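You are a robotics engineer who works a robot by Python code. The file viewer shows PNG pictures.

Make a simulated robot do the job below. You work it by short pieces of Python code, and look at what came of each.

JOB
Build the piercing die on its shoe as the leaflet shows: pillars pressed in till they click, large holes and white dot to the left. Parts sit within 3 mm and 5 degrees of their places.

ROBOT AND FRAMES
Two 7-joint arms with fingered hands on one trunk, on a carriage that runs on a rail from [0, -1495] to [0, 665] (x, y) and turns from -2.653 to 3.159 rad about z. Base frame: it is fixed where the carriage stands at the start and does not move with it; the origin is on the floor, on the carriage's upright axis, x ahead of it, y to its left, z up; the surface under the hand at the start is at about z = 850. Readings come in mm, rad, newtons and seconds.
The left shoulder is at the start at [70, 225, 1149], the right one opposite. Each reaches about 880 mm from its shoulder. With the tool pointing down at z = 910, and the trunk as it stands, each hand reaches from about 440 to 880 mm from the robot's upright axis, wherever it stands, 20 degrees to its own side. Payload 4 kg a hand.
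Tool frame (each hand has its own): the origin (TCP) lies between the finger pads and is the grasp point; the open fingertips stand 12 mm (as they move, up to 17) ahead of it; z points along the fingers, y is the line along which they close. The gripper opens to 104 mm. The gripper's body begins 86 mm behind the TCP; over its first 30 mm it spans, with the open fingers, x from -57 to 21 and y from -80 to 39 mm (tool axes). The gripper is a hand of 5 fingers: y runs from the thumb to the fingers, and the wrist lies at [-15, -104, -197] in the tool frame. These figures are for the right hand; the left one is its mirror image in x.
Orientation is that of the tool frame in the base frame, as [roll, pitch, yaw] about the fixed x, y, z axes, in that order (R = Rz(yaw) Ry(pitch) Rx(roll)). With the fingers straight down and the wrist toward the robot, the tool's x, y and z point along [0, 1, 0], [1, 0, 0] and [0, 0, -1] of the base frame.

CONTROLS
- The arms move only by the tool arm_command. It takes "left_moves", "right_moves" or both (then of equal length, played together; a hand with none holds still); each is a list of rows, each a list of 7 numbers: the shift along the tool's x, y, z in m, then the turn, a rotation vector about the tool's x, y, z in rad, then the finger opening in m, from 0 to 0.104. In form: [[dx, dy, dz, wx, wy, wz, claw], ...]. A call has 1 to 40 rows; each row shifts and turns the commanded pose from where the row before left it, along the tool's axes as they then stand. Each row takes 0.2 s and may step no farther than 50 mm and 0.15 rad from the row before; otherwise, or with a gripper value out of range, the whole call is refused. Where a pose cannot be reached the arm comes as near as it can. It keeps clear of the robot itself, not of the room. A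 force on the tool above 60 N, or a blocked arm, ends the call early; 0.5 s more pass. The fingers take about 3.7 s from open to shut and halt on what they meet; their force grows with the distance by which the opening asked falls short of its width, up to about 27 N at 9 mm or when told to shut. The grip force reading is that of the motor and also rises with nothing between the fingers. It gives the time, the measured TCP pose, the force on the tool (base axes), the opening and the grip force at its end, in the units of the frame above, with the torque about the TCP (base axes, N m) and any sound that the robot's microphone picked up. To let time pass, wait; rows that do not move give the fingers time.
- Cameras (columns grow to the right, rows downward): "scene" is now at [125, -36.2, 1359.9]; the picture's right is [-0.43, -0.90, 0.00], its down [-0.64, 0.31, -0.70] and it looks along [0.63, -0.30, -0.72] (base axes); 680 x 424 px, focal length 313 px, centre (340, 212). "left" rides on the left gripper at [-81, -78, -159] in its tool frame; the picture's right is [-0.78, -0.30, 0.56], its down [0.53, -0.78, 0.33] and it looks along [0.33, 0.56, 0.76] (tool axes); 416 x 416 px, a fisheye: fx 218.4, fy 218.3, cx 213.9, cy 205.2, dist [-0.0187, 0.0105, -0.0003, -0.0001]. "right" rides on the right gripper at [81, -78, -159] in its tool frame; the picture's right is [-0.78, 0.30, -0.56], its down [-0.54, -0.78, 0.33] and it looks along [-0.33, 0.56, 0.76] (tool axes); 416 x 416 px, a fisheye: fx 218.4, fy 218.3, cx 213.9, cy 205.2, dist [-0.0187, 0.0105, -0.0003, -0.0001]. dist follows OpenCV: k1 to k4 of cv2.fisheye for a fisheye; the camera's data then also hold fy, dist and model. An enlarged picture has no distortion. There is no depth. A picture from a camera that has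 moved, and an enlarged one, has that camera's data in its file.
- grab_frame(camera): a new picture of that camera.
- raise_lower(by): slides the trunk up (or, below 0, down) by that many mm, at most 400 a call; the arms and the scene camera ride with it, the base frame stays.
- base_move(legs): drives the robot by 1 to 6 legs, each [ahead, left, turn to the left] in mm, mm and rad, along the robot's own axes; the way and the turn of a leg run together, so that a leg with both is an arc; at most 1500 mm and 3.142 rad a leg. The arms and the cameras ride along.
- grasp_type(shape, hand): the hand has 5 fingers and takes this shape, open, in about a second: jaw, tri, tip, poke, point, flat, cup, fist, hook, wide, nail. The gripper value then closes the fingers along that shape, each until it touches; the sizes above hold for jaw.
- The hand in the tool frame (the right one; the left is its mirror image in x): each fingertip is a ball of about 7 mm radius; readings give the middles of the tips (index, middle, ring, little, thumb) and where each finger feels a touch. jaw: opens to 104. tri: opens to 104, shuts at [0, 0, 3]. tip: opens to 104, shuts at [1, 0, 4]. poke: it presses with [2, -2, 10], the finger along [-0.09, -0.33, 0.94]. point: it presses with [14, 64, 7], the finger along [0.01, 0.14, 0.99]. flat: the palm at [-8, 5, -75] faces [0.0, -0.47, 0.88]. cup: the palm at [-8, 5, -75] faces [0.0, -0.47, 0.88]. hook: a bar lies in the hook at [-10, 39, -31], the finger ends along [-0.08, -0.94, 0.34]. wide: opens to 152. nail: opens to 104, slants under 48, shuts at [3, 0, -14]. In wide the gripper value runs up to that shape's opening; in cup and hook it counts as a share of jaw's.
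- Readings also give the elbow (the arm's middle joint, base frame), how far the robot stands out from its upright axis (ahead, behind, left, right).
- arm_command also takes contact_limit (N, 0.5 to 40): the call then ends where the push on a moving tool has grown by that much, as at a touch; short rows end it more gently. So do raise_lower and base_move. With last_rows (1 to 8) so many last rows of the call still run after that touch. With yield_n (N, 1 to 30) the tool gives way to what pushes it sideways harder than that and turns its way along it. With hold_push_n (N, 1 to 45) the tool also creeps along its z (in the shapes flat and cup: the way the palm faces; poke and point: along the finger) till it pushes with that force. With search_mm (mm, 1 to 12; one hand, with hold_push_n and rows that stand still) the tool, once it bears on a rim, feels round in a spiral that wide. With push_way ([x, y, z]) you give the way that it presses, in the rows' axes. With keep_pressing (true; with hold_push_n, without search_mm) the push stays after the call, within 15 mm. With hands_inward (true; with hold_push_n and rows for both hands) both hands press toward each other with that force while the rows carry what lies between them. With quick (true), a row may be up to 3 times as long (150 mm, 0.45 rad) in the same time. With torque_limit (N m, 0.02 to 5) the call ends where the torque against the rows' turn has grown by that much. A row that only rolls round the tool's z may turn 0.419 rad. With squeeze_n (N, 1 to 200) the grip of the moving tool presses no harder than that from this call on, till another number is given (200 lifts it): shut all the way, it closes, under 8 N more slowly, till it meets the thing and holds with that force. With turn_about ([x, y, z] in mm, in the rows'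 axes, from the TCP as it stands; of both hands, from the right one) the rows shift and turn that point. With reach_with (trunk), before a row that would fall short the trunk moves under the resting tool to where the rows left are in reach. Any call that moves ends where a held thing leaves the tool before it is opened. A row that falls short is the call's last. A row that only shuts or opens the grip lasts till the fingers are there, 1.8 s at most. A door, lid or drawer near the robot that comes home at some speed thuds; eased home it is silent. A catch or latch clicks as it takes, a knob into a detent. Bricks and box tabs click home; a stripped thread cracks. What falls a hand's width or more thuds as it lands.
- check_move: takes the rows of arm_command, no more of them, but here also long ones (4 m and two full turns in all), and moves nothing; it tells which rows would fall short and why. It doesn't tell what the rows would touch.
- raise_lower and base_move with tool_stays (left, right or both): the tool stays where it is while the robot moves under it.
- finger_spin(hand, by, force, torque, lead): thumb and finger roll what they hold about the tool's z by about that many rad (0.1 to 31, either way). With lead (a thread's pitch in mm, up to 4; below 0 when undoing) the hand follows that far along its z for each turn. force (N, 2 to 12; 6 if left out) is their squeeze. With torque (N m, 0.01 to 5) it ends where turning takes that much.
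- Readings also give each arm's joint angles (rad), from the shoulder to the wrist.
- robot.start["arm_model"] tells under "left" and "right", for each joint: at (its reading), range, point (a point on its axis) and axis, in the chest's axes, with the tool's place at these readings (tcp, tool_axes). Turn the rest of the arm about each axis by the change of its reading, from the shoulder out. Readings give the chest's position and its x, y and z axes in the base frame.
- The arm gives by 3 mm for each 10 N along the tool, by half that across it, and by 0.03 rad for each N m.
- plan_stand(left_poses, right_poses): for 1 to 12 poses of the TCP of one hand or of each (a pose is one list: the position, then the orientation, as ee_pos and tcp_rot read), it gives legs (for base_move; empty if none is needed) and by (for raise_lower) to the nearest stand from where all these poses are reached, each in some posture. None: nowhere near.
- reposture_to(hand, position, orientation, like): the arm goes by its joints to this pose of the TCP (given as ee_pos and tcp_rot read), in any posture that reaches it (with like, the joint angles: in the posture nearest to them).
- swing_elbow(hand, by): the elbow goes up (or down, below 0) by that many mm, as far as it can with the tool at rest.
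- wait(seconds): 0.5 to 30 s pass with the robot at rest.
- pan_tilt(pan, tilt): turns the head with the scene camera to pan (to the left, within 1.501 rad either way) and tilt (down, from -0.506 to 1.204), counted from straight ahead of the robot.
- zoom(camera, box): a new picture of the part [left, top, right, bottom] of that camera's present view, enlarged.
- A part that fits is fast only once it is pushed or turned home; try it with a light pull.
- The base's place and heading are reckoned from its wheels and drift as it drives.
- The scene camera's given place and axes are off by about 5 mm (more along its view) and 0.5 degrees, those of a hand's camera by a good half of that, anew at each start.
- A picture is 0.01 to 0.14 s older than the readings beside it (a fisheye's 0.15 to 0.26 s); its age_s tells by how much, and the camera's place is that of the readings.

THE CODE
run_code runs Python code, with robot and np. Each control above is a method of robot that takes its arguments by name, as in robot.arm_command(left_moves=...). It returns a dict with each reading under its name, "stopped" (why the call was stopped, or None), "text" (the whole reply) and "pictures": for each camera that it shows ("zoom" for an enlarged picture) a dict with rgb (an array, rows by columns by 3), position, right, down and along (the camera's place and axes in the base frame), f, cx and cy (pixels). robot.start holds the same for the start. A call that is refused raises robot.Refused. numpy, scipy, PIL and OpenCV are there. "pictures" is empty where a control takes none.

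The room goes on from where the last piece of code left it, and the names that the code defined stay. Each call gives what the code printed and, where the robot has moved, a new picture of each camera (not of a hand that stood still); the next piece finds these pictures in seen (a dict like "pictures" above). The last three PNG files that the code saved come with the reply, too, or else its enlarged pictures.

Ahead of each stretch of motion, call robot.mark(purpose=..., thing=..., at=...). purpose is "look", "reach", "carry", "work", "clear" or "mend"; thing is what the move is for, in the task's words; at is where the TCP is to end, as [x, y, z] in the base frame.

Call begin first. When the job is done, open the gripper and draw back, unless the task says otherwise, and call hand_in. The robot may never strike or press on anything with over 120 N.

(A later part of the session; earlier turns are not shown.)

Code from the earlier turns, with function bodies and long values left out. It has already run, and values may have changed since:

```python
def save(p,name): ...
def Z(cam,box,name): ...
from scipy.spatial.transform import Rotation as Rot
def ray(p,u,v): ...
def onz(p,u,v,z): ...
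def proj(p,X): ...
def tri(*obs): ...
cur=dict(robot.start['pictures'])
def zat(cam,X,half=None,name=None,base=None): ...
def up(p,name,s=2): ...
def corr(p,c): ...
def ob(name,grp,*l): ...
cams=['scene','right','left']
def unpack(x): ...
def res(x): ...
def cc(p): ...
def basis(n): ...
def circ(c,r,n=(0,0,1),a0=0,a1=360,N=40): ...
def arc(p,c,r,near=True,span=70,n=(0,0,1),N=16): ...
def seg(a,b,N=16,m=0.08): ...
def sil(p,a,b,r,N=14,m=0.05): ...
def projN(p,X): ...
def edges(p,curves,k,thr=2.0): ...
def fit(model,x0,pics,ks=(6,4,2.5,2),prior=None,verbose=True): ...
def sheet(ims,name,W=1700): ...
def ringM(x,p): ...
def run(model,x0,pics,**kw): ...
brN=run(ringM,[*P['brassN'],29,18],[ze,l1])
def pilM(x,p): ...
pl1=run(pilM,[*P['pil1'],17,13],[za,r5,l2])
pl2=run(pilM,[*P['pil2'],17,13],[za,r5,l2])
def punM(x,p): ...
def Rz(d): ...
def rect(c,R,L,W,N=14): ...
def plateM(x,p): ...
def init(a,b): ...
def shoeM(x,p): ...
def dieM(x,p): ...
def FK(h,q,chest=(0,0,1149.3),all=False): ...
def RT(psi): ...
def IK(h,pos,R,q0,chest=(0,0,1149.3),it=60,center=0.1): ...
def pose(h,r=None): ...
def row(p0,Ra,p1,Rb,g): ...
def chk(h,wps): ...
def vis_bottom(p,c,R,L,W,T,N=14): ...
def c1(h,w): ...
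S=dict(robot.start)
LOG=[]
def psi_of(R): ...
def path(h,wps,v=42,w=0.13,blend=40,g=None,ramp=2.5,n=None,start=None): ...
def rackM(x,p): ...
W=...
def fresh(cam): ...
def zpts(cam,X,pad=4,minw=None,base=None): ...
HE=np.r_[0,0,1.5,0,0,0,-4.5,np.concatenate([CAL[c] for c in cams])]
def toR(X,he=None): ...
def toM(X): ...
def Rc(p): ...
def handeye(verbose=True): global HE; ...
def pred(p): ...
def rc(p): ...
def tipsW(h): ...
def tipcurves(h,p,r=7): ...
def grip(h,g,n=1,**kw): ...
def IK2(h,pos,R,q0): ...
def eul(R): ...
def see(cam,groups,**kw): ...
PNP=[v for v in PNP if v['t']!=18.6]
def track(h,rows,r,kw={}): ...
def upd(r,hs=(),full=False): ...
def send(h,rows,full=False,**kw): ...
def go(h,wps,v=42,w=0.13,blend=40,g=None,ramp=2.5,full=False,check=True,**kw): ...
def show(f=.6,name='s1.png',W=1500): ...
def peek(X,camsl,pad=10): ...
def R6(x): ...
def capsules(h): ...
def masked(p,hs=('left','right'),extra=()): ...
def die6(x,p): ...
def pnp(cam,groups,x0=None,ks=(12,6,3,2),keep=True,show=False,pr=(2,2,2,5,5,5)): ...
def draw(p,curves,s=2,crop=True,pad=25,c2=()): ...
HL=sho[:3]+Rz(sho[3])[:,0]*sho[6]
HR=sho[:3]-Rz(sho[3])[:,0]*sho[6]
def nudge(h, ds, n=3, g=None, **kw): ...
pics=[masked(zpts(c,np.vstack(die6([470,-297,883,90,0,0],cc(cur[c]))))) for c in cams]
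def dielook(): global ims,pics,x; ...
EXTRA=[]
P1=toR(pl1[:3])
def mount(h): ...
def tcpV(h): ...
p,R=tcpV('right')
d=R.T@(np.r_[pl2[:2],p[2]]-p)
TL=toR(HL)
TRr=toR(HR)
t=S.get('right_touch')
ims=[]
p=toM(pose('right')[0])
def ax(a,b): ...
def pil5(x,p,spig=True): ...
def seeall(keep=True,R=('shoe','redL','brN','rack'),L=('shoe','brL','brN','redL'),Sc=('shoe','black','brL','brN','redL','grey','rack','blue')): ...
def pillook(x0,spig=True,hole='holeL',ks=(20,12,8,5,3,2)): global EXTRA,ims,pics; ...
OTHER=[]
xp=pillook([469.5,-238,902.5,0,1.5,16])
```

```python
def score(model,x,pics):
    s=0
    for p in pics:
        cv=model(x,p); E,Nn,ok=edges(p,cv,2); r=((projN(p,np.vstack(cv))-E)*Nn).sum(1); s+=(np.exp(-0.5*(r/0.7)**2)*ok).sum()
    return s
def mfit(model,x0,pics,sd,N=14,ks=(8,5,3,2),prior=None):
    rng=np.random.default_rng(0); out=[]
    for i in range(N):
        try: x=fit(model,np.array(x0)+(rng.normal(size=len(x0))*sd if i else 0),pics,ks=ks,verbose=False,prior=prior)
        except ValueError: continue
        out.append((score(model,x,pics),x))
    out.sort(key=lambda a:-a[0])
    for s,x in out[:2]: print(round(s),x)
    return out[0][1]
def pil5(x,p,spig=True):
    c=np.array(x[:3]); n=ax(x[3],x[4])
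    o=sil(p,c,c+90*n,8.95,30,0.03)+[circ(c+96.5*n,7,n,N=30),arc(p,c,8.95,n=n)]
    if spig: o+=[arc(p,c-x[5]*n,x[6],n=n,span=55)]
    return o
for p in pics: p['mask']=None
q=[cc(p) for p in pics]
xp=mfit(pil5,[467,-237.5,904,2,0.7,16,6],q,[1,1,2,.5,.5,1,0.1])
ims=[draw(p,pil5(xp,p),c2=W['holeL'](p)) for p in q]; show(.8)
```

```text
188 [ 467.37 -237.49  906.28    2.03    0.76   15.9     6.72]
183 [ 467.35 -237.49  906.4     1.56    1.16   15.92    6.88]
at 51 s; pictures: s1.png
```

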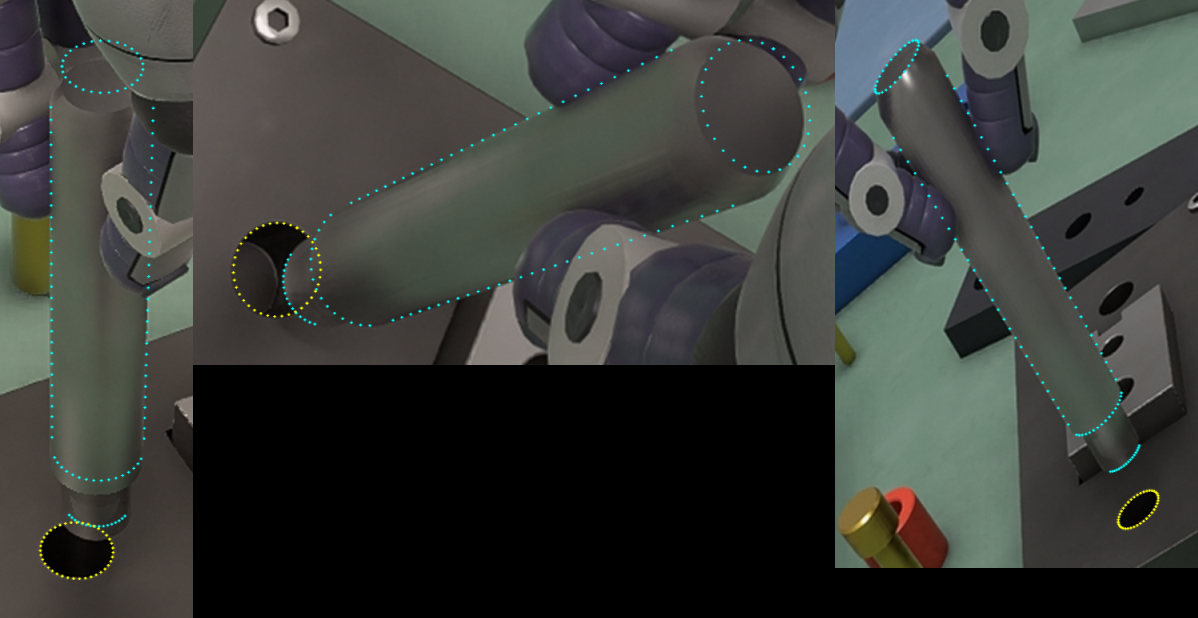

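```python
upd(robot.wait(seconds=0.5),['right'])
PNP[:]=[v for v in PNP if not(v['cam']=='right' and v['t'] in(20.9,29.7,30.9,32.6,43.1,50.5)) and not(v['cam']=='left' and v['t']==3.6)]
def pillook(x0,spig=True,hole='holeL',sd=(1.5,1.5,1.5,1,1,.3,.1),f=.55):
    global ims,pics,EXTRA
    EXTRA=[(np.array(x0[:3])-[0,0,10 if spig else -8],np.array(x0[:3])+[0,0,92],11)]+OTHER; seeall(); ims=[]
    pics=[cc(zpts(c,np.vstack(pil5(x0,cc(cur[c]),spig)+W[hole](None)),pad=6)) for c in cams]
    x=mfit(lambda x,p:pil5(x,p,spig),x0,pics,sd,prior=[9,9,9,9,9,.5,.2])
    for p in pics: ims.append(draw(p,pil5(x,p,spig),c2=W[hole](p)))
    show(f); return x
xp=pillook([467.4,-237,903,2,.8,16,6.5]); print('foot',xp[:3]-xp[5]*ax(*xp[3:5]),'hole',HL,'tcp',toR(tcpV('right')[0]))
```

```text
t 51.0 stopped None [] chest [-0.1, 0.6, 1146.8]
right [ 470.6 -235.1  977.3] cmd [ 471.6 -234.3  978. ] psi 0.07 zax [ 1. -4.] F [-0.7, -0.7, -1.8] T [0.01, 0.02, 0.0] w 6.6 gf 9.7
  tips [[9.1, 9.1, 4.7], [-8.4, 8.8, 5.0], [-1.1, -14.2, 2.3]] [('right_mean force', [-0.16, -0.21, -2.2]), ('right_touch', [[6.1, 6.1, 5.2], [-5.1, 6.6, 3.8], None, None, [-0.4, -10.3, 2.9]])]
pnp right [ 3.59 -0.26 -3.07 -4.19 -4.55 -0.69] d [-0.3   1.71 -0.3  -0.54 -0.78  0.05] rms 0.32
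pnp scene [ 2.76  2.09 11.71 -2.19 -6.1  -0.59] d [-0.    0.14 -0.11  0.2   0.02  0.03] rms 0.30
pnp left [0.32 2.43 3.19 1.94 0.25 2.46] d [ 0.17 -0.48 -0.1   0.57  0.21  0.01] rms 0.42
249 [ 467.56 -237.17  901.94    1.86    0.62   15.83    6.74]
249 [ 467.54 -237.15  901.94    1.87    0.6    15.86    6.68]
foot [ 467.04 -237.34  886.12] hole [ 469.97 -235.36  872.76] tcp [ 469.58 -234.86  977.17]
at 51 s; pictures: scene, s1.png
```

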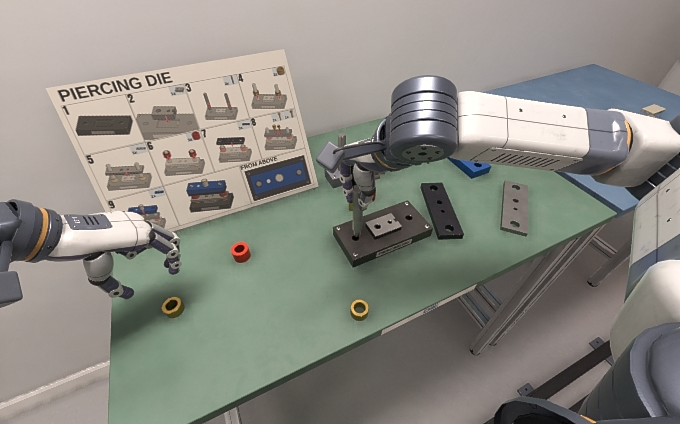

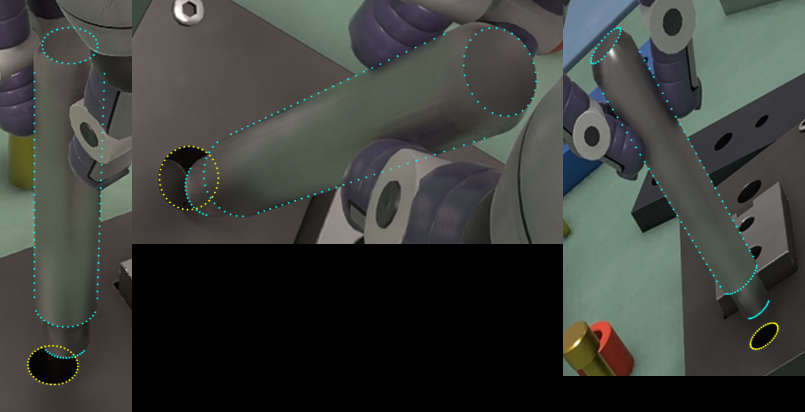

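```python
def send(h,rows,full=False,still=2,**kw):
    rows=rows+[[0,0,0,0,0,0,rows[-1][6]]]*still
    for i in range(0,len(rows),40):
        r=robot.arm_command(**{h+'_moves':rows[i:i+40]},**kw); track(h,rows[i:i+40],r,kw)
        if r['stopped']: break
    return upd(r,[h],full)
def grip(h,g,n=1,**kw): return send(h,[[0,0,0,0,0,0,g/1000]]*n,still=0,**kw)
nudge('right',[(0,1.0,-11,0,0.62,-1.86)],n=5)
xp=pillook([470,-235.4,891,0,0,15.85,6.7]); print('foot',xp[:3]-xp[5]*ax(*xp[3:5]),'hole',HL,'tcp',toR(tcpV('right')[0]))
```

```text
t 52.5 stopped None [] chest [-0.1, 0.6, 1146.8]
right [ 471.3 -233.8  967.6] cmd [ 471.6 -233.3  967. ] psi 0.29 zax [23.  4.] F [-0.1, -0.7, -1.9] T [0.0, 0.0, 0.05] w 6.6 gf 9.6
  tips [[9.1, 9.1, 4.7], [-8.4, 8.8, 5.0], [-1.1, -14.2, 2.3]] [('right_mean force', [0.26, -0.6, -2.05]), ('right_touch', [[5.8, 5.6, 4.8], [-4.2, 6.3, 3.5], None, None, [-0.2, -9.9, 2.5]])]
pnp right [ 3.94 -1.66 -2.07 -3.69 -4.33 -0.44] d [ 0.08  0.28  0.7  -0.03 -0.65  0.34] rms 0.32
pnp scene [ 2.72  1.8  11.73 -2.64 -6.19 -0.79] d [-0.04 -0.15 -0.1  -0.25 -0.07 -0.16] rms 0.33
pnp left [0.3  2.52 3.24 2.21 0.5  2.06] d [ 0.16 -0.4  -0.05  0.84  0.46 -0.39] rms 0.43
254 [ 471.16 -235.54  891.45    0.38    0.27   15.96    6.78]
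254 [ 471.15 -235.54  891.45    0.41    0.28   15.99    6.75]
foot [ 471.05 -235.62  875.49] hole [ 469.97 -235.36  872.76] tcp [ 471.4  -233.85  966.35]
at 53 s; pictures: scene, right, s1.png
```

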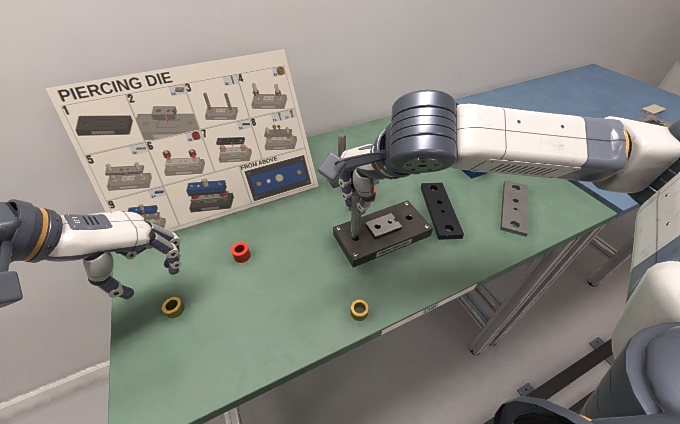

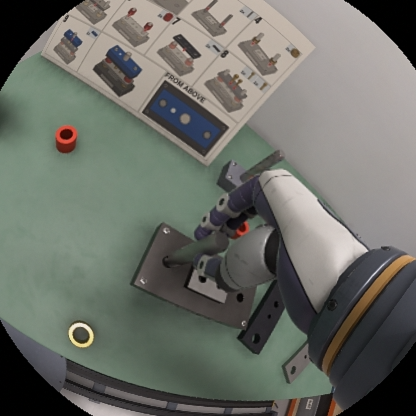

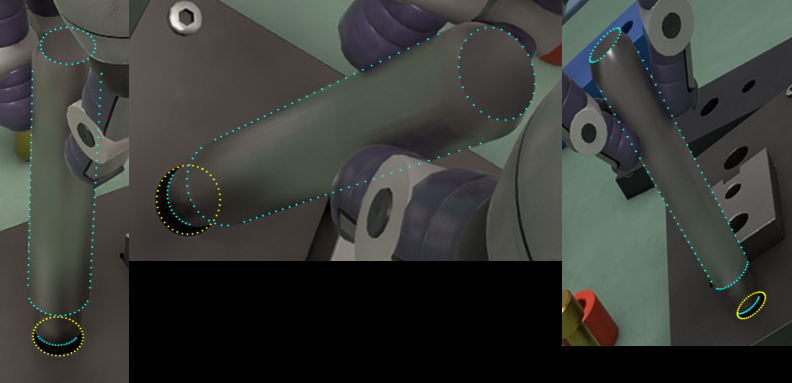

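```python
nudge('right',[(-1.1,0.2,-1.5),(-1.1,0.2,-6),(-1.2,0.1,-21)],n=[2,3,6],contact_limit=6)
if S['stopped']: upd(robot.wait(seconds=0.5),['right'])
z=891.45+S['right_ee_pos'][2]-967.2
xp=pillook([470,-235.4,z,0,0,15.85,6.7],spig=False)
```

```text
t 55.6 stopped stopped in row 13 (right hand): the force on the tool changed by as much as was asked; the commanded pose now lies on the row's line, as far along as the tool got ['heard: snap', "stopped in row 13 (right hand): the force on the tool changed by as much as was asked; the commanded pose now lies on the row's line, as far along as the tool got"] chest [-0.6, -1.5, 1150.3]
right [ 470.8 -234.4  948.8] cmd [ 470.8 -234.4  948.8] psi 0.22 zax [35.  9.] F [-0.2, 0.7, -1.9] T [0.01, 0.04, 0.02] w 6.6 gf 10.4
  tips [[9.1, 9.1, 4.7], [-8.3, 9.8, 2.7], [-1.1, -14.2, 2.3]] [('right_mean force', [-0.06, 0.2, 3.93]), ('right_touch', [[6.1, 6.3, 5.0], [-6.1, 5.8, 3.4], None, None, [0.8, -9.9, 2.6]])]
t 56.1 stopped None [] chest [-0.6, -1.5, 1150.4]
right [ 470.9 -234.4  948.9] cmd [ 470.8 -234.4  948.8] psi 0.22 zax [35.  9.] F [-1.6, 0.7, -3.3] T [0.0, -0.03, -0.01] w 6.6 gf 9.7
  tips [[9.1, 9.1, 4.7], [-8.3, 9.8, 2.7], [-1.1, -14.2, 2.3]] [('right_mean force', [-0.85, 0.33, -2.5]), ('right_touch', [[6.3, 5.4, 4.0], [-6.4, 5.6, 3.3], None, None, [-0.1, -10.8, 2.7]])]
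pnp right [ 2.85 -1.75 -3.16 -2.6  -5.04  0.01] d [-0.97  0.16 -0.41  1.06 -1.39  0.8 ] rms 0.34
pnp scene [ 2.78  1.86 11.68 -2.63 -6.26 -0.67] d [ 0.02 -0.09 -0.14 -0.24 -0.15 -0.05] rms 0.36
pnp left [ 0.31  4.14  2.58 -0.13 -0.46  3.65] d [ 0.16  1.23 -0.7  -1.49 -0.51  1.19] rms 0.44
196 [ 469.68 -235.11  873.1     0.04   -0.13   15.5     6.87]
196 [ 469.68 -235.11  873.1     0.03   -0.13   16.16    6.69]
at 56 s; pictures: scene, right, s1.png
```

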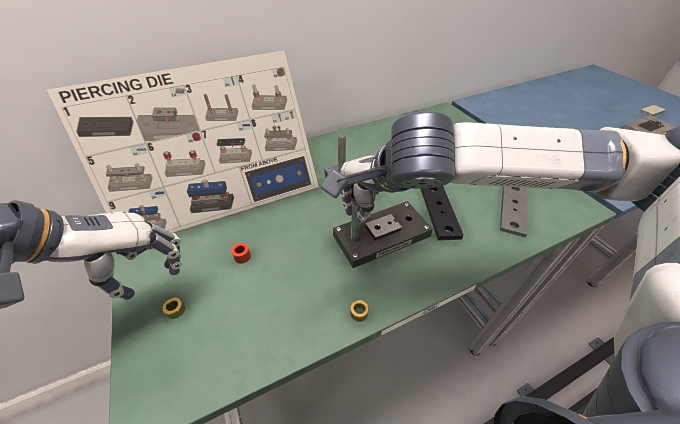

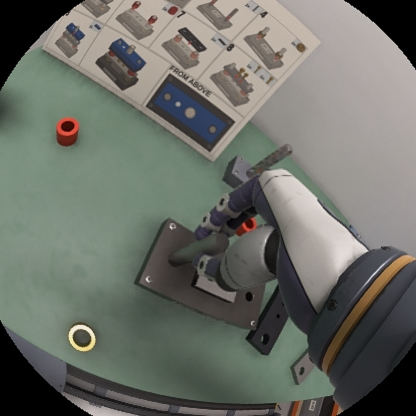

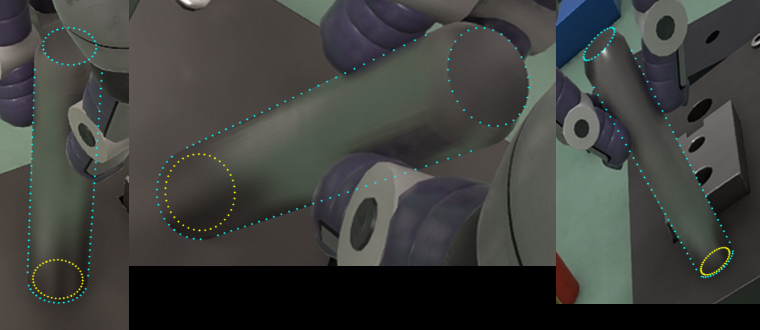

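```python
robot.mark(purpose='work',thing='pillar',at=[470.8,-234.4,950])
nudge('right',[(0,0,2.2)],n=5,contact_limit=3,still=3)
```

```text
t 57.9 stopped None [] chest [-0.4, -1.6, 1150.4]
right [ 471.2 -234.4  949.3] cmd [ 470.8 -234.4  951. ] psi 0.22 zax [35.  9.] F [-1.2, 0.9, -5.0] T [-0.02, 0.06, -0.01] w 5.8 gf 10.0
  tips [[9.1, 9.1, 4.7], [-8.3, 9.8, 2.7], [-0.8, -14.0, 4.0]] [('right_mean force', [-1.04, 0.61, -4.87]), ('right_touch', [[6.7, 6.0, 5.2], [-6.2, 5.4, 3.2], None, None, [-0.2, -10.3, 3.8]])]
at 58 s; pictures: scene
```

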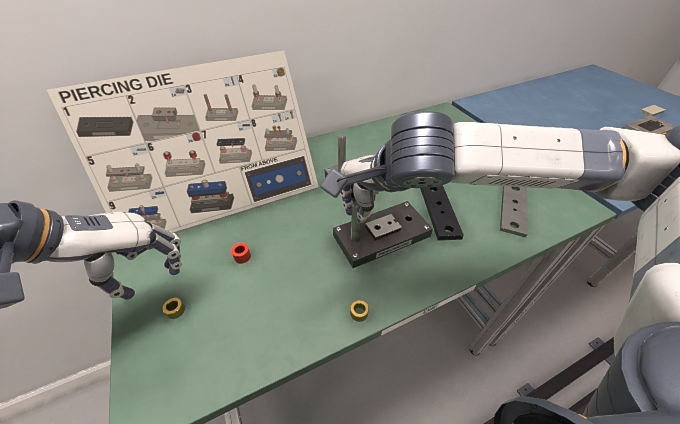

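```python
W.pop('pil2'); PL=np.r_[HL[:2],969.3,17.9,14.0]; W['pilL']=lambda p:pilM(PL,p); OTHER=[(HL+[0,0,8],HL+[0,0,92],10.5)]
robot.mark(purpose='clear',thing='pillar',at=[471,-234,1005])
grip('right',36,1)
robot.mark(purpose='reach',thing='pillar',at=[P1[0]-.5,P1[1],952])
go('right',[(470.5,-234.4,1015,0),(P1[0]-.5,P1[1],1015,0),(P1[0]-.5,P1[1],952,0)],v=32,blend=22,g=40)
EXTRA=OTHER; see('right',['rack','redR','pil1','shoe']); handeye(False)
p,R=tcpV('right'); d=R.T@(np.r_[pl1[:2],p[2]]-p); print('pillar in tool',d,'tcp',toR(p))
ims=[]
if abs(d[0])<2.0 and abs(d[1]+.5)<2.5:
    grip('right',0,2,squeeze_n=7); t=S.get('right_touch')
    if S['right_grip_width']>4 and t[0] and t[1] and t[4]:
        robot.mark(purpose='carry',thing='pillar',at=[471,-358.5,949])
        nudge('right',[(0,0,3),(0,0,30)],n=[2,5],squeeze_n=10,still=0); t=S.get('right_touch')
        if S['right_grip_width']>4 and t[0] and t[1] and t[4]:
            go('right',[(668,-303,1010,0),(610,-345,1025,0),(471,-358,1020,0),(471,-358,976,0)],v=26,blend=[20,30,25],ramp=3)
            W.pop('pil1')
            xp=pillook([468,-360.5,901,1,.5,15.9,6.75],hole='holeR',sd=(2,2,1.5,1.3,1.3,.1,.05)); print('foot',xp[:3]-xp[5]*ax(*xp[3:5]),'hole',HR)
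```

```text
t 59.5 stopped None [] chest [-0.7, -1.4, 1150.4]
right [ 471.2 -233.4  950.1] cmd [ 470.8 -234.4  951. ] psi 0.28 zax [37.  9.] F [-0.1, -0.9, 0.4] T [-0.01, -0.01, 0.02] w 35.5 gf 0.0
  tips [[7.8, 24.6, 4.1], [-8.9, 24.9, 4.0], [0.5, -25.8, 2.5]] [('right_mean force', [-0.33, 0.06, -1.37])]
t 62.6 stopped None [] chest [-0.7, -1.4, 1150.1]
right [ 671.4 -301.5  953.4] cmd [ 670.4 -301.   952. ] psi 0.24 zax [7. 3.] F [0.5, -0.2, -0.4] T [0.02, 0.0, -0.02] w 39.6 gf 0.0
  tips [[9.1, 26.3, 3.9], [-9.5, 28.2, 4.1], [0.3, -28.0, 2.4]] [('right_mean force', [0.14, 0.18, 0.13])]
pnp right [ 5.7  -2.65 -1.13 -2.06 -3.38 -0.14] d [ 1.03 -0.94  1.08  1.58  0.36  0.6 ] rms 0.33
pillar in tool [0.14 0.81 0.01] tcp [ 670.68 -301.09  952.64]
t 64.8 stopped None [] chest [-0.8, -1.4, 1150.1]
right [ 671.1 -301.6  953.7] cmd [ 670.4 -301.   952. ] psi 0.24 zax [7. 3.] F [-0.4, 0.1, 0.9] T [0.03, -0.01, 0.01] w 9.3 gf 5.3
  tips [[9.5, 11.0, 3.7], [-9.5, 10.0, 4.2], [0.2, -14.6, 3.5]] [('right_mean force', [0.04, -0.1, 0.04]), ('right_touch', [[5.6, 7.3, 4.4], [-6.2, 6.0, 3.5], None, None, [0.9, -9.4, 2.9]])]
t 66.6 stopped None [] chest [-0.5, -1.5, 1150.1]
right [ 670.3 -301.2  982.7] cmd [ 670.4 -301.   982. ] psi 0.30 zax [ 5. -4.] F [-0.9, 0.7, -1.6] T [0.05, 0.02, -0.01] w 9.0 gf 9.9
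  tips [[9.5, 11.0, 3.7], [-9.2, 8.9, 4.4], [0.2, -14.6, 3.5]] [('right_touch', [[6.0, 7.1, 4.3], [-5.0, 6.0, 4.3], None, None, [1.1, -8.8, 3.2]])]
t 69.9 stopped None [] chest [-0.4, -1.6, 1150.3]
right [ 470.8 -355.9  974.7] cmd [ 471. -358.  976.] psi 0.30 zax [ 5. -4.] F [-0.2, 0.4, -3.1] T [-0.02, 0.01, -0.01] w 7.8 gf 10.5
  tips [[8.8, 10.2, 3.6], [-9.2, 8.9, 4.4], [0.2, -14.6, 3.5]] [('right_mean force', [-0.31, -0.37, -1.84]), ('right_touch', [[6.6, 6.4, 3.9], [-5.9, 6.2, 4.3], None, None, [0.7, -9.4, 3.5]])]
pnp right [ 4.12 -1.14 -2.92 -2.51 -4.36 -1.31] d [ 0.59  0.32 -0.12  0.9  -1.22 -0.7 ] rms 0.29
pnp scene [ 2.87  2.11 11.56 -2.32 -6.21 -0.53] d [ 0.11  0.16 -0.25  0.07 -0.1   0.1 ] rms 0.29
pnp left [ 0.4   3.89  2.33 -0.36 -0.8   3.78] d [ 0.19  1.44 -0.62 -1.9  -0.87  1.53] rms 0.43
241 [ 467.69 -359.55  898.88    1.59    1.5    16.39    6.64]
240 [ 467.71 -359.57  898.87    1.57    1.51   16.36    6.69]
foot [ 467.24 -359.98  882.5 ] hole [ 469.88 -359.88  872.76]
at 70 s; pictures: scene, right, s1.png
```

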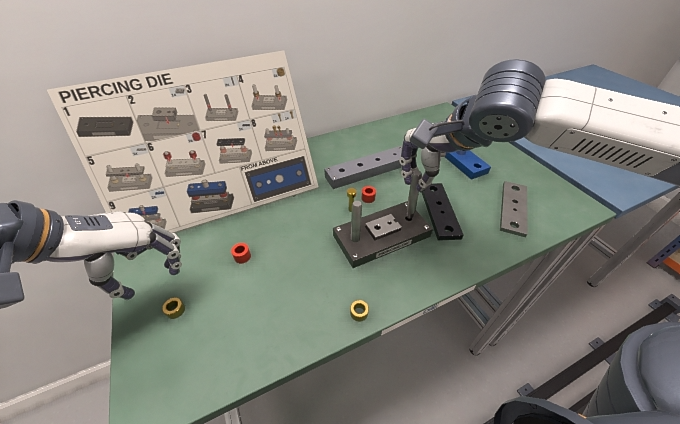

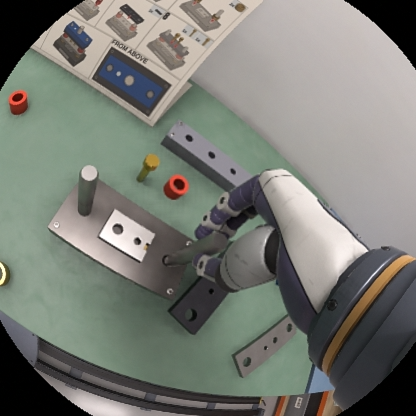

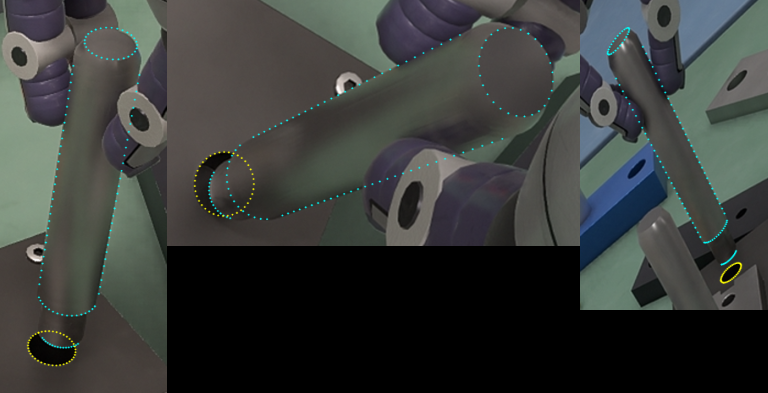

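```python
nudge('right',[(0,-1.7,-7.8,0,1.5,-1.6)],n=5)
xp=pillook([470,-359.9,891.5,0,0,16,6.7],hole='holeR'); ft=xp[:3]-xp[5]*ax(*xp[3:5]); d=HR-ft; print('foot',ft,'d',d)
z0=S['right_ee_pos'][2]
if np.hypot(*d[:2])<2.2 and d[2]<-1.5:
    robot.mark(purpose='work',thing='pillar',at=[471,-358.5,949])
    nudge('right',[(d[0],d[1],d[2]+1.2),(d[0],d[1],d[2]-3.3),(d[0],d[1],d[2]-19.5)],n=[2,3,7],contact_limit=7)
    if S['stopped']: upd(robot.wait(seconds=0.5),['right'])
    xp=pillook([470,-359.9,xp[2]+S['right_ee_pos'][2]-z0,0,0,15.85,6.7],spig=False,hole='holeR')
```

```text
t 71.6 stopped None [] chest [-0.5, -1.5, 1150.3]
right [ 470.  -357.5  967.5] cmd [ 471.  -359.7  968.2] psi 0.03 zax [31. 21.] F [-0.6, 0.4, -2.4] T [0.01, 0.0, -0.02] w 7.0 gf 9.9
  tips [[8.8, 10.2, 3.6], [-9.2, 8.9, 4.4], [0.2, -14.6, 3.5]] [('right_mean force', [0.13, -0.04, -2.18]), ('right_touch', [[6.2, 5.9, 4.2], [-4.8, 5.4, 3.6], None, None, [1.8, -10.3, 2.6]])]
pnp right [ 4.02 -1.6  -3.06 -3.41 -4.97 -0.16] d [ 0.47 -0.18 -0.21 -0.02 -1.94  0.48] rms 0.33
pnp scene [ 2.74  1.84 11.74 -2.6  -6.12 -0.68] d [-0.02 -0.11 -0.08 -0.21 -0.01 -0.06] rms 0.29
pnp left [ 0.35  3.92  2.59 -0.29 -0.76  3.78] d [ 0.14  1.47 -0.36 -1.83 -0.83  1.54] rms 0.45
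264 [ 468.59 -358.35  889.89    0.7    -1.39   15.59    6.94]
263 [ 468.58 -358.33  889.91    0.71   -1.4    15.76    6.84]
foot [ 468.4  -357.97  874.31] d [ 1.48 -1.91 -1.55]
at 72 s; pictures: scene, right, s1.png
```

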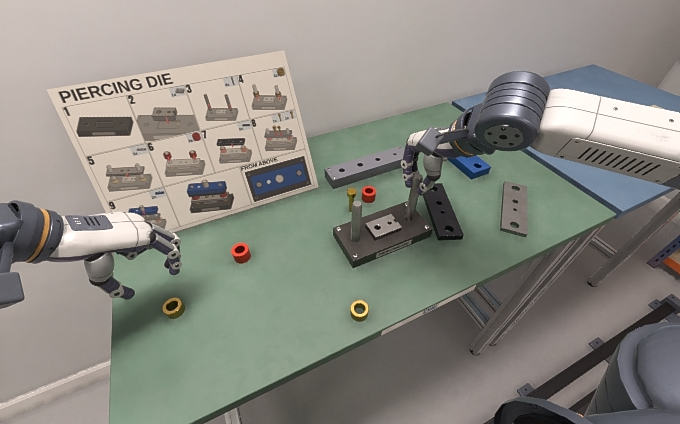

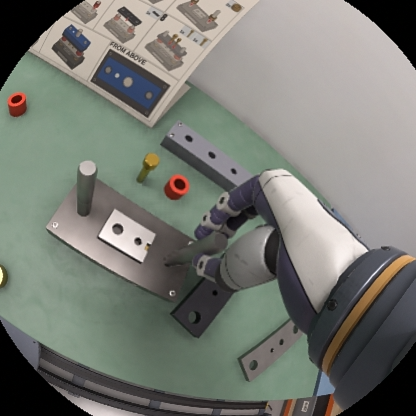

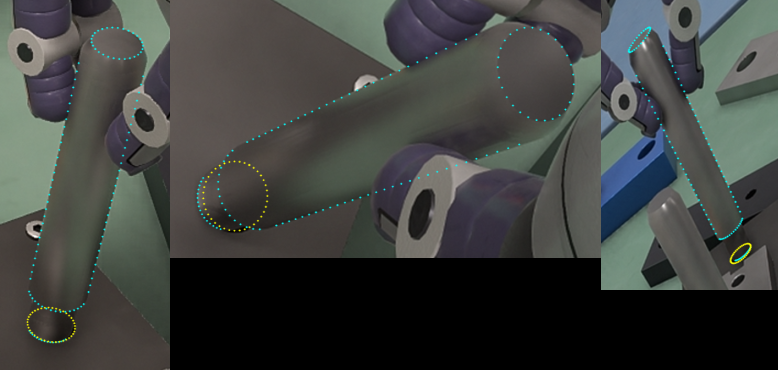

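```python
nudge('right',[(0.55,-0.3,0.3,0,-1.0,-0.6)],n=3)
xp=pillook([470,-359.9,890.2,0,-.3,16,6.7],hole='holeR'); ft=xp[:3]-xp[5]*ax(*xp[3:5]); d=HR-ft; print('foot',ft,'d',d)
z0=S['right_ee_pos'][2]
if np.hypot(*d[:2])<1.8 and d[2]<-0.8:
    robot.mark(purpose='work',thing='pillar',at=[471,-358.5,949])
    nudge('right',[(d[0],d[1],min(0,d[2]+1.2)),(d[0],d[1],d[2]-3.3),(d[0],d[1],d[2]-19.5)],n=[2,3,7],contact_limit=7)
    if S['stopped']: upd(robot.wait(seconds=0.5),['right'])
    xp=pillook([470,-359.9,xp[2]+S['right_ee_pos'][2]-z0,0,0,15.85,6.7],spig=False,hole='holeR')
```

```text
t 72.7 stopped None [] chest [-0.5, -1.5, 1150.3]
right [ 471.5 -359.4  968.5] cmd [ 471.6 -360.   968.5] psi 0.06 zax [44.  5.] F [-0.5, 1.3, -2.1] T [-0.01, 0.0, 0.05] w 6.9 gf 9.7
  tips [[8.8, 10.2, 3.6], [-9.2, 8.9, 4.4], [0.2, -14.6, 3.5]] [('right_mean force', [-0.22, 0.06, -1.62]), ('right_touch', [[6.0, 6.8, 4.3], [-5.6, 6.8, 3.8], None, None, [0.8, -10.9, 2.6]])]
pnp right [ 2.84 -1.04 -2.8  -1.99 -4.42 -0.01] d [-0.71  0.39  0.05  1.44 -1.39  0.66] rms 0.32
pnp scene [ 2.67  1.74 11.85 -2.7  -6.08 -0.73] d [-0.09 -0.2   0.03 -0.31  0.04 -0.1 ] rms 0.29
pnp left [ 0.25  3.81  2.62 -0.57 -0.44  3.67] d [ 0.04  1.36 -0.33 -2.1  -0.51  1.43] rms 0.46
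277 [ 471.15 -360.57  889.75    0.17   -0.75   15.55    6.89]
276 [ 471.14 -360.55  889.74    0.18   -0.76   15.61    6.82]
foot [ 471.1  -360.37  874.2 ] d [-1.22  0.48 -1.45]
t 74.7 stopped stopped in row 7 (right hand): the force on the tool changed by as much as was asked; the commanded pose now lies on the row's line, as far along as the tool got ["stopped in row 7 (right hand): the force on the tool changed by as much as was asked; the commanded pose now lies on the row's line, as far along as the tool got"] chest [-0.9, -1.3, 1150.2]
right [ 470.3 -358.3  967.1] cmd [ 470.3 -358.3  967.1] psi 0.17 zax [44.  5.] F [-0.3, -0.4, -1.1] T [0.02, 0.0, -0.01] w 7.7 gf 9.8
  tips [[8.8, 10.2, 3.6], [-9.2, 8.9, 4.4], [0.2, -14.6, 3.5]] [('right_touch', [[6.2, 5.8, 4.2], [-5.5, 6.2, 4.4], None, None, [1.8, -10.2, 2.7]])]
t 75.2 stopped None [] chest [-0.8, -1.4, 1150.3]
right [ 470.2 -358.8  966.4] cmd [ 470.3 -358.3  967.1] psi 0.17 zax [44.  5.] F [0.2, 0.3, -0.8] T [-0.01, -0.02, -0.01] w 7.7 gf 9.9
  tips [[8.8, 10.2, 3.6], [-9.2, 8.9, 4.4], [0.2, -14.6, 3.5]] [('right_mean force', [-0.01, 0.24, 0.29]), ('right_touch', [[6.1, 6.0, 3.5], [-4.9, 5.6, 3.9], None, None, [1.0, -10.0, 3.0]])]
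pnp right [ 2.23 -2.3  -2.52 -5.09 -5.94 -1.35] d [-1.3  -0.87  0.34 -1.66 -2.91 -0.67] rms 0.30
pnp scene [ 2.61  1.92 11.9  -2.6  -6.01 -0.7 ] d [-0.15 -0.03  0.08 -0.22  0.11 -0.07] rms 0.29
pnp left [-0.05  3.94  2.7  -0.71  0.1   3.86] d [-0.26  1.49 -0.24 -2.24  0.03  1.62] rms 0.43
216 [ 470.89 -361.79  889.45   -0.85    0.86   16.36    6.67]
216 [ 470.89 -361.78  889.46   -0.85    0.86   15.74    6.59]
at 75 s; pictures: scene, s1.png
```

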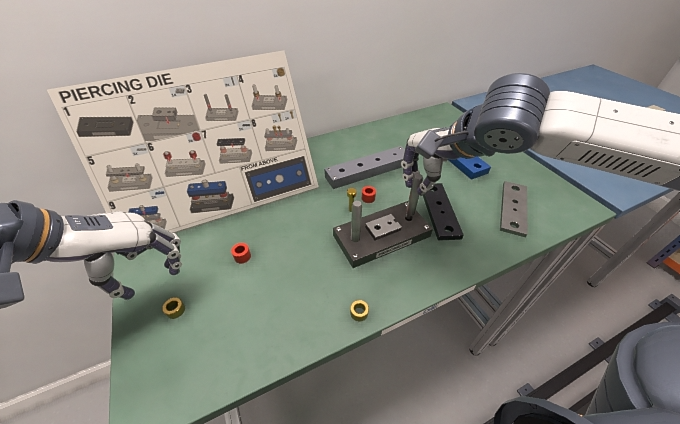

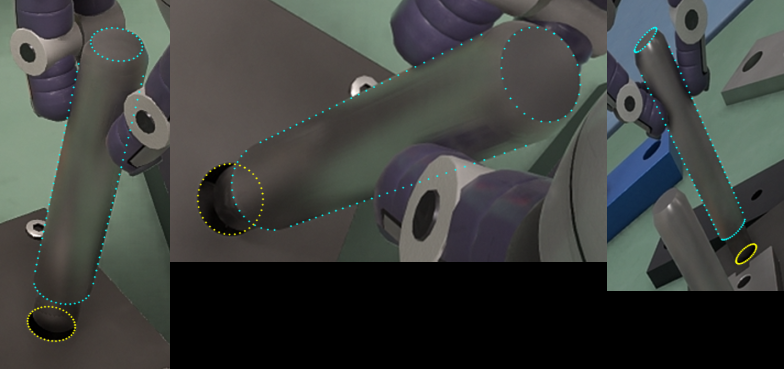

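```python
robot.mark(purpose='mend',thing='pillar',at=[470.5,-358.3,949])
nudge('right',[(0,0,1.5),(0,0.3,1.5,0,0.9,0.7)],n=[2,3])
xp=pillook([470,-359.9,890.6,0,0,16,6.7],hole='holeR'); ft=xp[:3]-16.7*ax(*xp[3:5]); d=HR-ft; print('foot',ft,'d',d)
```

```text
t 76.6 stopped None [] chest [-0.5, -1.6, 1150.3]
right [ 470.8 -359.6  967.8] cmd [ 470.3 -358.   968.6] psi 0.09 zax [32. 21.] F [0.3, -0.2, -2.7] T [0.05, -0.02, 0.01] w 7.6 gf 9.8
  tips [[8.8, 10.2, 3.6], [-9.2, 8.9, 4.4], [0.2, -14.6, 3.5]] [('right_mean force', [0.39, -0.12, -2.03]), ('right_touch', [[5.0, 6.2, 3.8], [-5.1, 5.2, 4.6], None, None, [1.0, -10.3, 3.2]])]
pnp right [ 4.01 -1.33 -1.88 -4.16 -5.   -0.17] d [ 0.46  0.1   0.97 -0.78 -1.96  0.46] rms 0.34
pnp scene [ 2.73  1.97 11.77 -2.47 -6.17 -0.66] d [-0.03  0.02 -0.04 -0.09 -0.05 -0.04] rms 0.29
pnp left [ 0.2   3.97  2.49 -0.57 -0.37  3.76] d [-0.01  1.52 -0.46 -2.11 -0.44  1.52] rms 0.44
269 [ 468.98 -360.36  890.91    0.03   -0.26   15.71    6.84]
268 [ 469.02 -360.4   890.92   -0.     -0.23   15.93    6.83]
foot [ 468.97 -360.28  874.21] d [ 0.9   0.4  -1.45]
at 77 s; pictures: scene, s1.png
```

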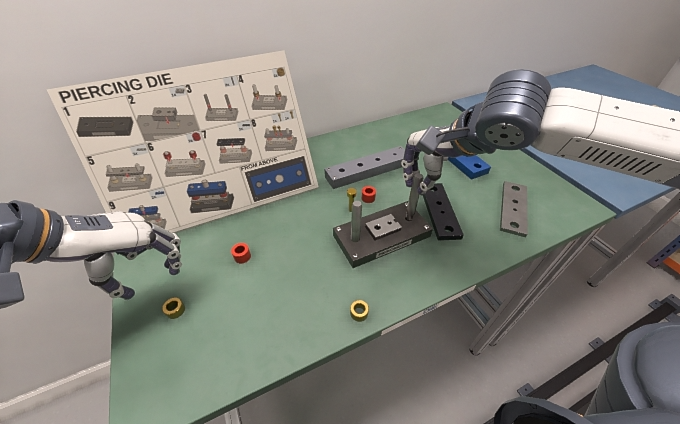

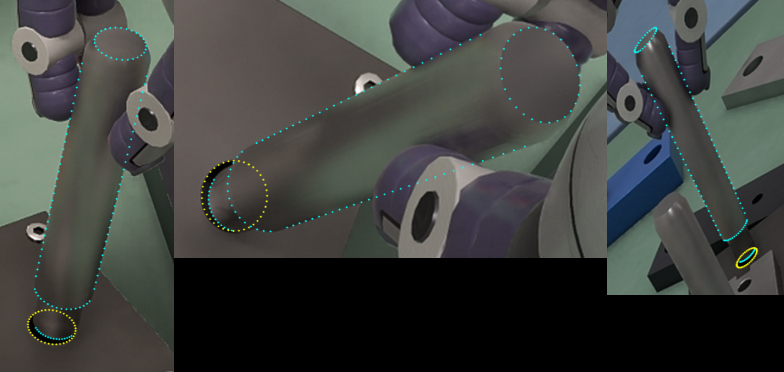

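```python
z0=S['right_ee_pos'][2]
robot.mark(purpose='work',thing='pillar',at=[471,-358.5,949])
nudge('right',[(0.7,0.1,-0.6),(0.8,0.1,-4.5),(0.8,0,-21.5)],n=[2,4,8],contact_limit=7)
if S['stopped']: upd(robot.wait(seconds=0.5),['right'])
xp=pillook([470,-359.9,xp[2]+S['right_ee_pos'][2]-z0,0,0,15.85,6.7],spig=False,hole='holeR')
```

```text
t 80.3 stopped stopped in row 16 (right hand): the force on the tool changed by as much as was asked; the commanded pose now lies on the row's line, as far along as the tool got ['heard: snap', "stopped in row 16 (right hand): the force on the tool changed by as much as was asked; the commanded pose now lies on the row's line, as far along as the tool got"] chest [-0.8, -1.4, 1150.2]
right [ 472.1 -358.2  951.1] cmd [ 472.1 -358.2  951.1] psi 0.09 zax [32. 21.] F [-1.9, 1.0, -0.8] T [0.0, 0.02, 0.02] w 8.3 gf 10.3
  tips [[8.8, 10.2, 3.6], [-9.2, 8.9, 4.4], [0.2, -14.6, 3.5]] [('right_mean force', [-0.07, -0.68, 4.72]), ('right_touch', [[6.4, 5.8, 4.2], [-5.2, 5.1, 3.5], None, None, [1.1, -9.5, 2.5]])]
t 80.8 stopped None [] chest [-0.8, -1.4, 1150.3]
right [ 472.1 -358.2  951.1] cmd [ 472.1 -358.2  951.1] psi 0.15 zax [32. 21.] F [-1.3, 0.7, -1.5] T [-0.01, 0.03, 0.0] w 8.3 gf 10.5
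  tips [[8.8, 10.2, 3.6], [-9.2, 8.9, 4.4], [0.2, -14.6, 3.5]] [('right_mean force', [-1.23, 0.62, -0.88]), ('right_touch', [[6.0, 6.6, 4.0], [-5.1, 4.1, 4.3], None, None, [1.1, -10.5, 3.1]])]
pnp right [ 3.81 -1.55 -1.82 -3.38 -4.43 -2.22] d [ 0.29 -0.14  0.98  0.   -1.39 -1.58] rms 0.31
pnp scene [ 2.79  1.95 11.77 -2.49 -6.14 -0.63] d [ 0.03 -0.   -0.04 -0.1  -0.03 -0.01] rms 0.30
pnp left [ 0.11  3.89  2.51 -0.57 -0.12  3.99] d [-0.1   1.44 -0.44 -2.1  -0.19  1.75] rms 0.45
236 [ 469.78 -359.95  872.8     0.13   -0.17   16.36    6.67]
236 [ 469.78 -359.95  872.8     0.13   -0.17   15.96    6.83]
at 81 s; pictures: scene, right, s1.png
```

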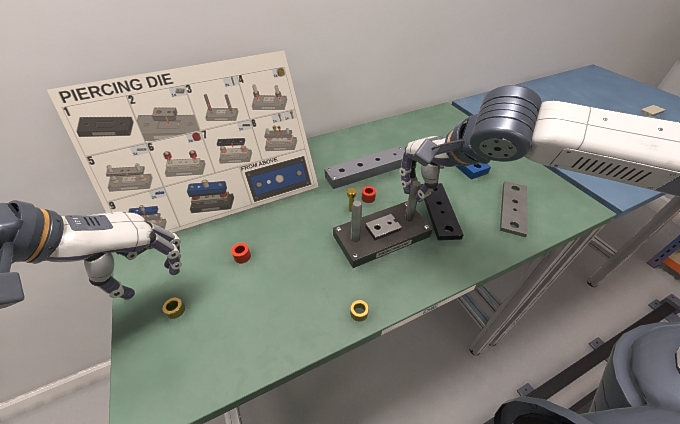

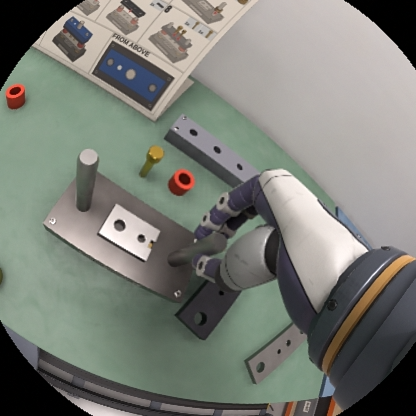

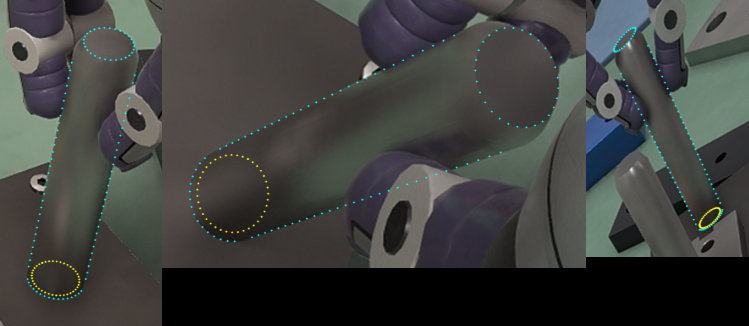

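```python
nudge('right',[(0,0,2.8)],n=5,contact_limit=4.5,still=3)
print('z',S['right_ee_pos'][2])
if S['right_ft_force'][2]<-3.3 or S['stopped']:
    PR=np.r_[HR[:2],969.3,17.9,14.0]; W['pilR']=lambda p:pilM(PR,p); OTHER.append((HR+[0,0,8],HR+[0,0,92],10.5)); EXTRA=OTHER
    robot.mark(purpose='clear',thing='pillar',at=[471,-358,1005])
    grip('right',36,1)
    B=toR(brN[:3]); print(B)
    robot.mark(purpose='reach',thing='brass bush',at=[B[0],B[1],864])
    go('right',[(471,-358.5,1012,0),(365,-290,1005,40),(B[0],B[1],925,75),(B[0],B[1],864,75)],v=32,blend=[20,50,30],g=48,ramp=3)
    see('right',['brN','brL','shoe','redL'],keep=False)
    p,R=tcpV('right'); d=R.T@(np.r_[brN[:2],p[2]]-p); print('in tool',d,'tcp',toR(p))
    ims=[];peek(toM(tipsW('right')[[0,1,4]]),['right','scene'],pad=12);show(.35)
```

```text
t 82.6 stopped stopped in row 7 (right hand): the force on the tool changed by as much as was asked; the commanded pose now lies on the row's line, as far along as the tool got ["stopped in row 7 (right hand): the force on the tool changed by as much as was asked; the commanded pose now lies on the row's line, as far along as the tool got"] chest [-0.5, -1.5, 1150.3]
right [ 472.1 -358.3  951.5] cmd [ 472.1 -358.3  951.5] psi 0.15 zax [32. 21.] F [-1.5, 1.0, -3.7] T [-0.03, -0.01, 0.03] w 7.4 gf 10.2
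  tips [[8.8, 10.2, 3.6], [-9.2, 8.9, 4.4], [0.2, -15.9, 3.7]] [('right_mean force', [-0.75, 1.37, -6.73]), ('right_touch', [[5.6, 6.3, 4.4], [-4.9, 4.9, 4.4], None, None, [1.3, -9.5, 2.5]])]
z 951.5
t 83.8 stopped None [] chest [-0.7, -1.4, 1150.3]
right [ 470.9 -358.2  949.9] cmd [ 472.1 -358.3  951.5] psi 0.15 zax [32. 19.] F [-1.1, -0.1, -0.8] T [-0.02, 0.0, -0.02] w 35.3 gf 0.0
  tips [[8.0, 26.2, 3.8], [-8.8, 24.8, 4.4], [-0.4, -26.1, 3.0]] [('right_mean force', [-0.31, 0.34, -1.21])]
[ 341.39 -175.58  867.4 ]
t 87.7 stopped None [] chest [-0.8, -1.4, 1150.1]
right [ 338.1 -175.4  863.4] cmd [ 341.4 -175.6  864. ] psi 75.07 zax [-5. -0.] F [-0.6, -0.3, -0.3] T [-0.01, 0.03, 0.04] w 47.2 gf 0.0
  tips [[8.3, 30.6, 3.4], [-9.2, 30.9, 4.4], [0.3, -31.8, 3.3]] [('right_mean force', [-0.22, -0.23, -0.13])]
pnp right [ 1.34 -2.85 -3.2  -4.27 -4.46 -3.47] d [-0.13  0.55 -0.28 -0.98 -1.41 -2.92] rms 0.52
in tool [-2.    2.66 -0.02] tcp [ 338.79 -177.63  862.95]
at 88 s; pictures: scene, right, s1.png
```

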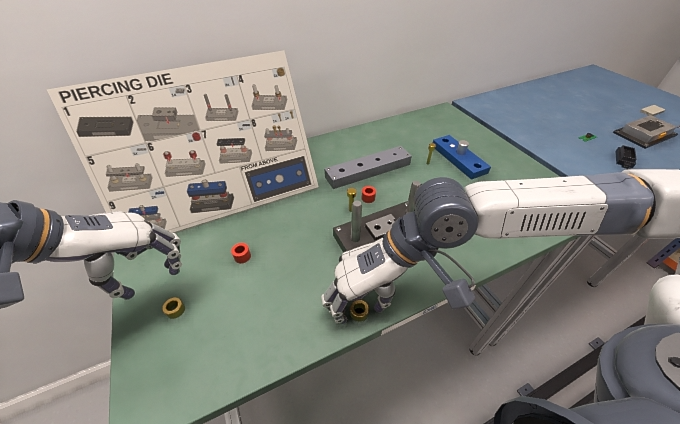

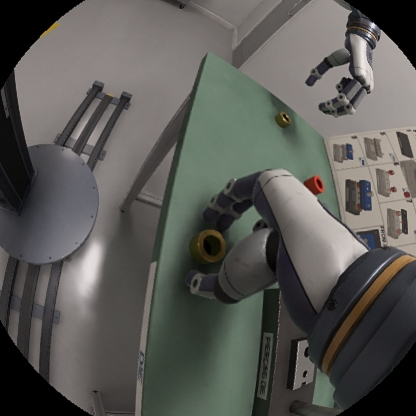

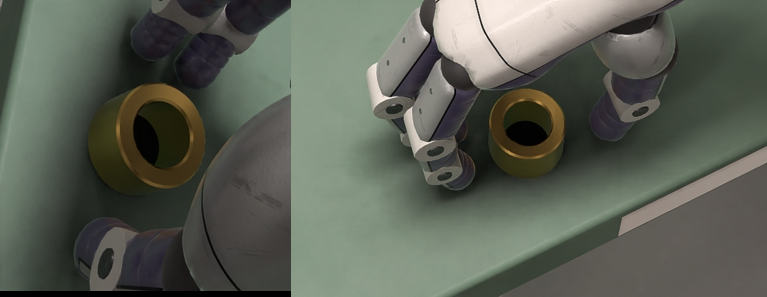

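```python
def held(h,w0,w1):
    t=S.get(h+'_touch') if h+'_touch' in LOG[-1] else None
    return bool(t and w0<S[h+'_grip_width']<w1 and t[0] and t[1] and t[4])
def ring5(x,p,D=30,H=18,d=20):
    c=np.array(x[:3]); n=ax(x[3],x[4]); t=c+H*n
    return [circ(t,d/2,n,N=40),arc(p,t-0.7*n,D/2,False,n=n,N=24),arc(p,c+0.7*n,D/2,n=n,N=24)]+sil(p,c,t,D/2,8,0.15)
def ringlook(h,x0,dims,pil,f=.5,camsl=None,sd=(1.2,1.2,1,2,2)):
    global ims,pics,EXTRA
    EXTRA=[(np.array(x0[:3])+[0,0,6],np.array(x0[:3])+[0,0,14],17)]+OTHER; ims=[]; camsl=camsl or cams
    for c in camsl: see(c,[g for g in VIS[c] if g in W],keep=(c==h))
    m=lambda x,p:ring5(x,p,*dims)
    pics=[cc(zpts(c,np.vstack(m(x0,cc(cur[c]))),pad=8)) for c in camsl]
    x=mfit(m,x0,pics,sd,N=10,ks=(10,6,3,2))
    for p in pics:
        top=[c[c[:,2]>x[2]-25] for c in W[pil](p)]; ims.append(draw(p,m(x,p),c2=[c for c in top if len(c)],pad=15))
    show(f); return x
VIS={'scene':['shoe','black','brL','redL','grey','rack','blue','pilL','pilR'],'right':['shoe','redL','rack','pilL','pilR','die','black','grey'],'left':['shoe','brL','redL','pilL','pilR','rack','die']}
nudge('right',[(2.0,1.0,-0.5)],n=2,still=0,g=42,squeeze_n=6)
grip('right',0,2)
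if held('right',18,32):
    W.pop('brN')
    robot.mark(purpose='carry',thing='brass bush',at=[471,-358.5,892])
    go('right',[(343,-175,930,75),(375,-290,1015,40),(471,-358.5,1020,10),(471,-358.5,990,10)],v=30,blend=[30,50,15],ramp=4,squeeze_n=8)
    p=toM(pose('right')[0]); xr_=ringlook('right',[p[0],p[1],p[2]-13.5,0,0],(30,18,20.6),'pilR'); print(PR[:3]-xr_[:3])
```

```text
t 88.6 stopped None [] chest [-0.7, -1.4, 1150.1]
right [ 342.3 -174.4  863.2] cmd [ 343.4 -174.6  863.5] psi 74.96 zax [-5. -0.] F [0.0, -0.5, -0.5] T [-0.01, -0.01, 0.02] w 42.7 gf 0.2
  tips [[9.5, 28.1, 4.4], [-8.9, 28.2, 3.3], [0.1, -27.9, 2.7]] []
t 90.6 stopped None [] chest [-0.8, -1.4, 1150.1]
right [ 342.2 -174.3  863.2] cmd [ 343.4 -174.6  863.5] psi 74.96 zax [-5. -0.] F [0.3, 0.8, -0.4] T [0.01, -0.03, 0.0] w 22.3 gf 5.0
  tips [[8.9, 18.1, 3.8], [-8.1, 18.2, 4.1], [-0.4, -19.5, 2.8]] [('right_mean force', [-0.14, 0.27, -0.06]), ('right_touch', [[6.6, 13.8, 4.3], [-6.8, 12.9, 4.3], None, None, [1.0, -14.8, 2.9]])]
t 94.5 stopped None [] chest [-0.6, -1.4, 1150.1]
right [ 469.9 -358.8  989.8] cmd [ 471.  -358.5  990. ] psi 10.04 zax [-1. -1.] F [-0.2, -0.6, -0.4] T [-0.02, 0.0, 0.03] w 22.2 gf 8.1
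  tips [[8.9, 18.1, 3.8], [-8.8, 17.6, 3.5], [-0.4, -19.5, 2.8]] [('right_mean force', [-0.02, -0.2, -0.74]), ('right_touch', [[5.0, 13.8, 3.9], [-6.4, 13.3, 4.0], None, None, [-0.2, -14.2, 3.1]])]
pnp scene [ 2.52  2.06 11.9  -2.24 -5.8  -0.63] d [-0.24  0.11  0.08  0.15  0.32  0.  ] rms 0.28
pnp right [ 3.04 -1.22 -3.82 -3.82 -4.33 -1.27] d [-0.25  0.22 -0.78 -0.43 -1.19 -0.68] rms 0.34
pnp left [ 1.13  4.14  2.58  0.47 -3.38  4.43] d [ 0.92  1.69 -0.37 -1.06 -3.45  2.19] rms 0.39
210 [ 469.51 -361.15  974.06   -0.26    0.93]
209 [ 469.51 -361.16  974.05   -0.24    0.92]
[ 0.37  1.27 -4.76]
at 95 s; pictures: scene, right, s1.png
```

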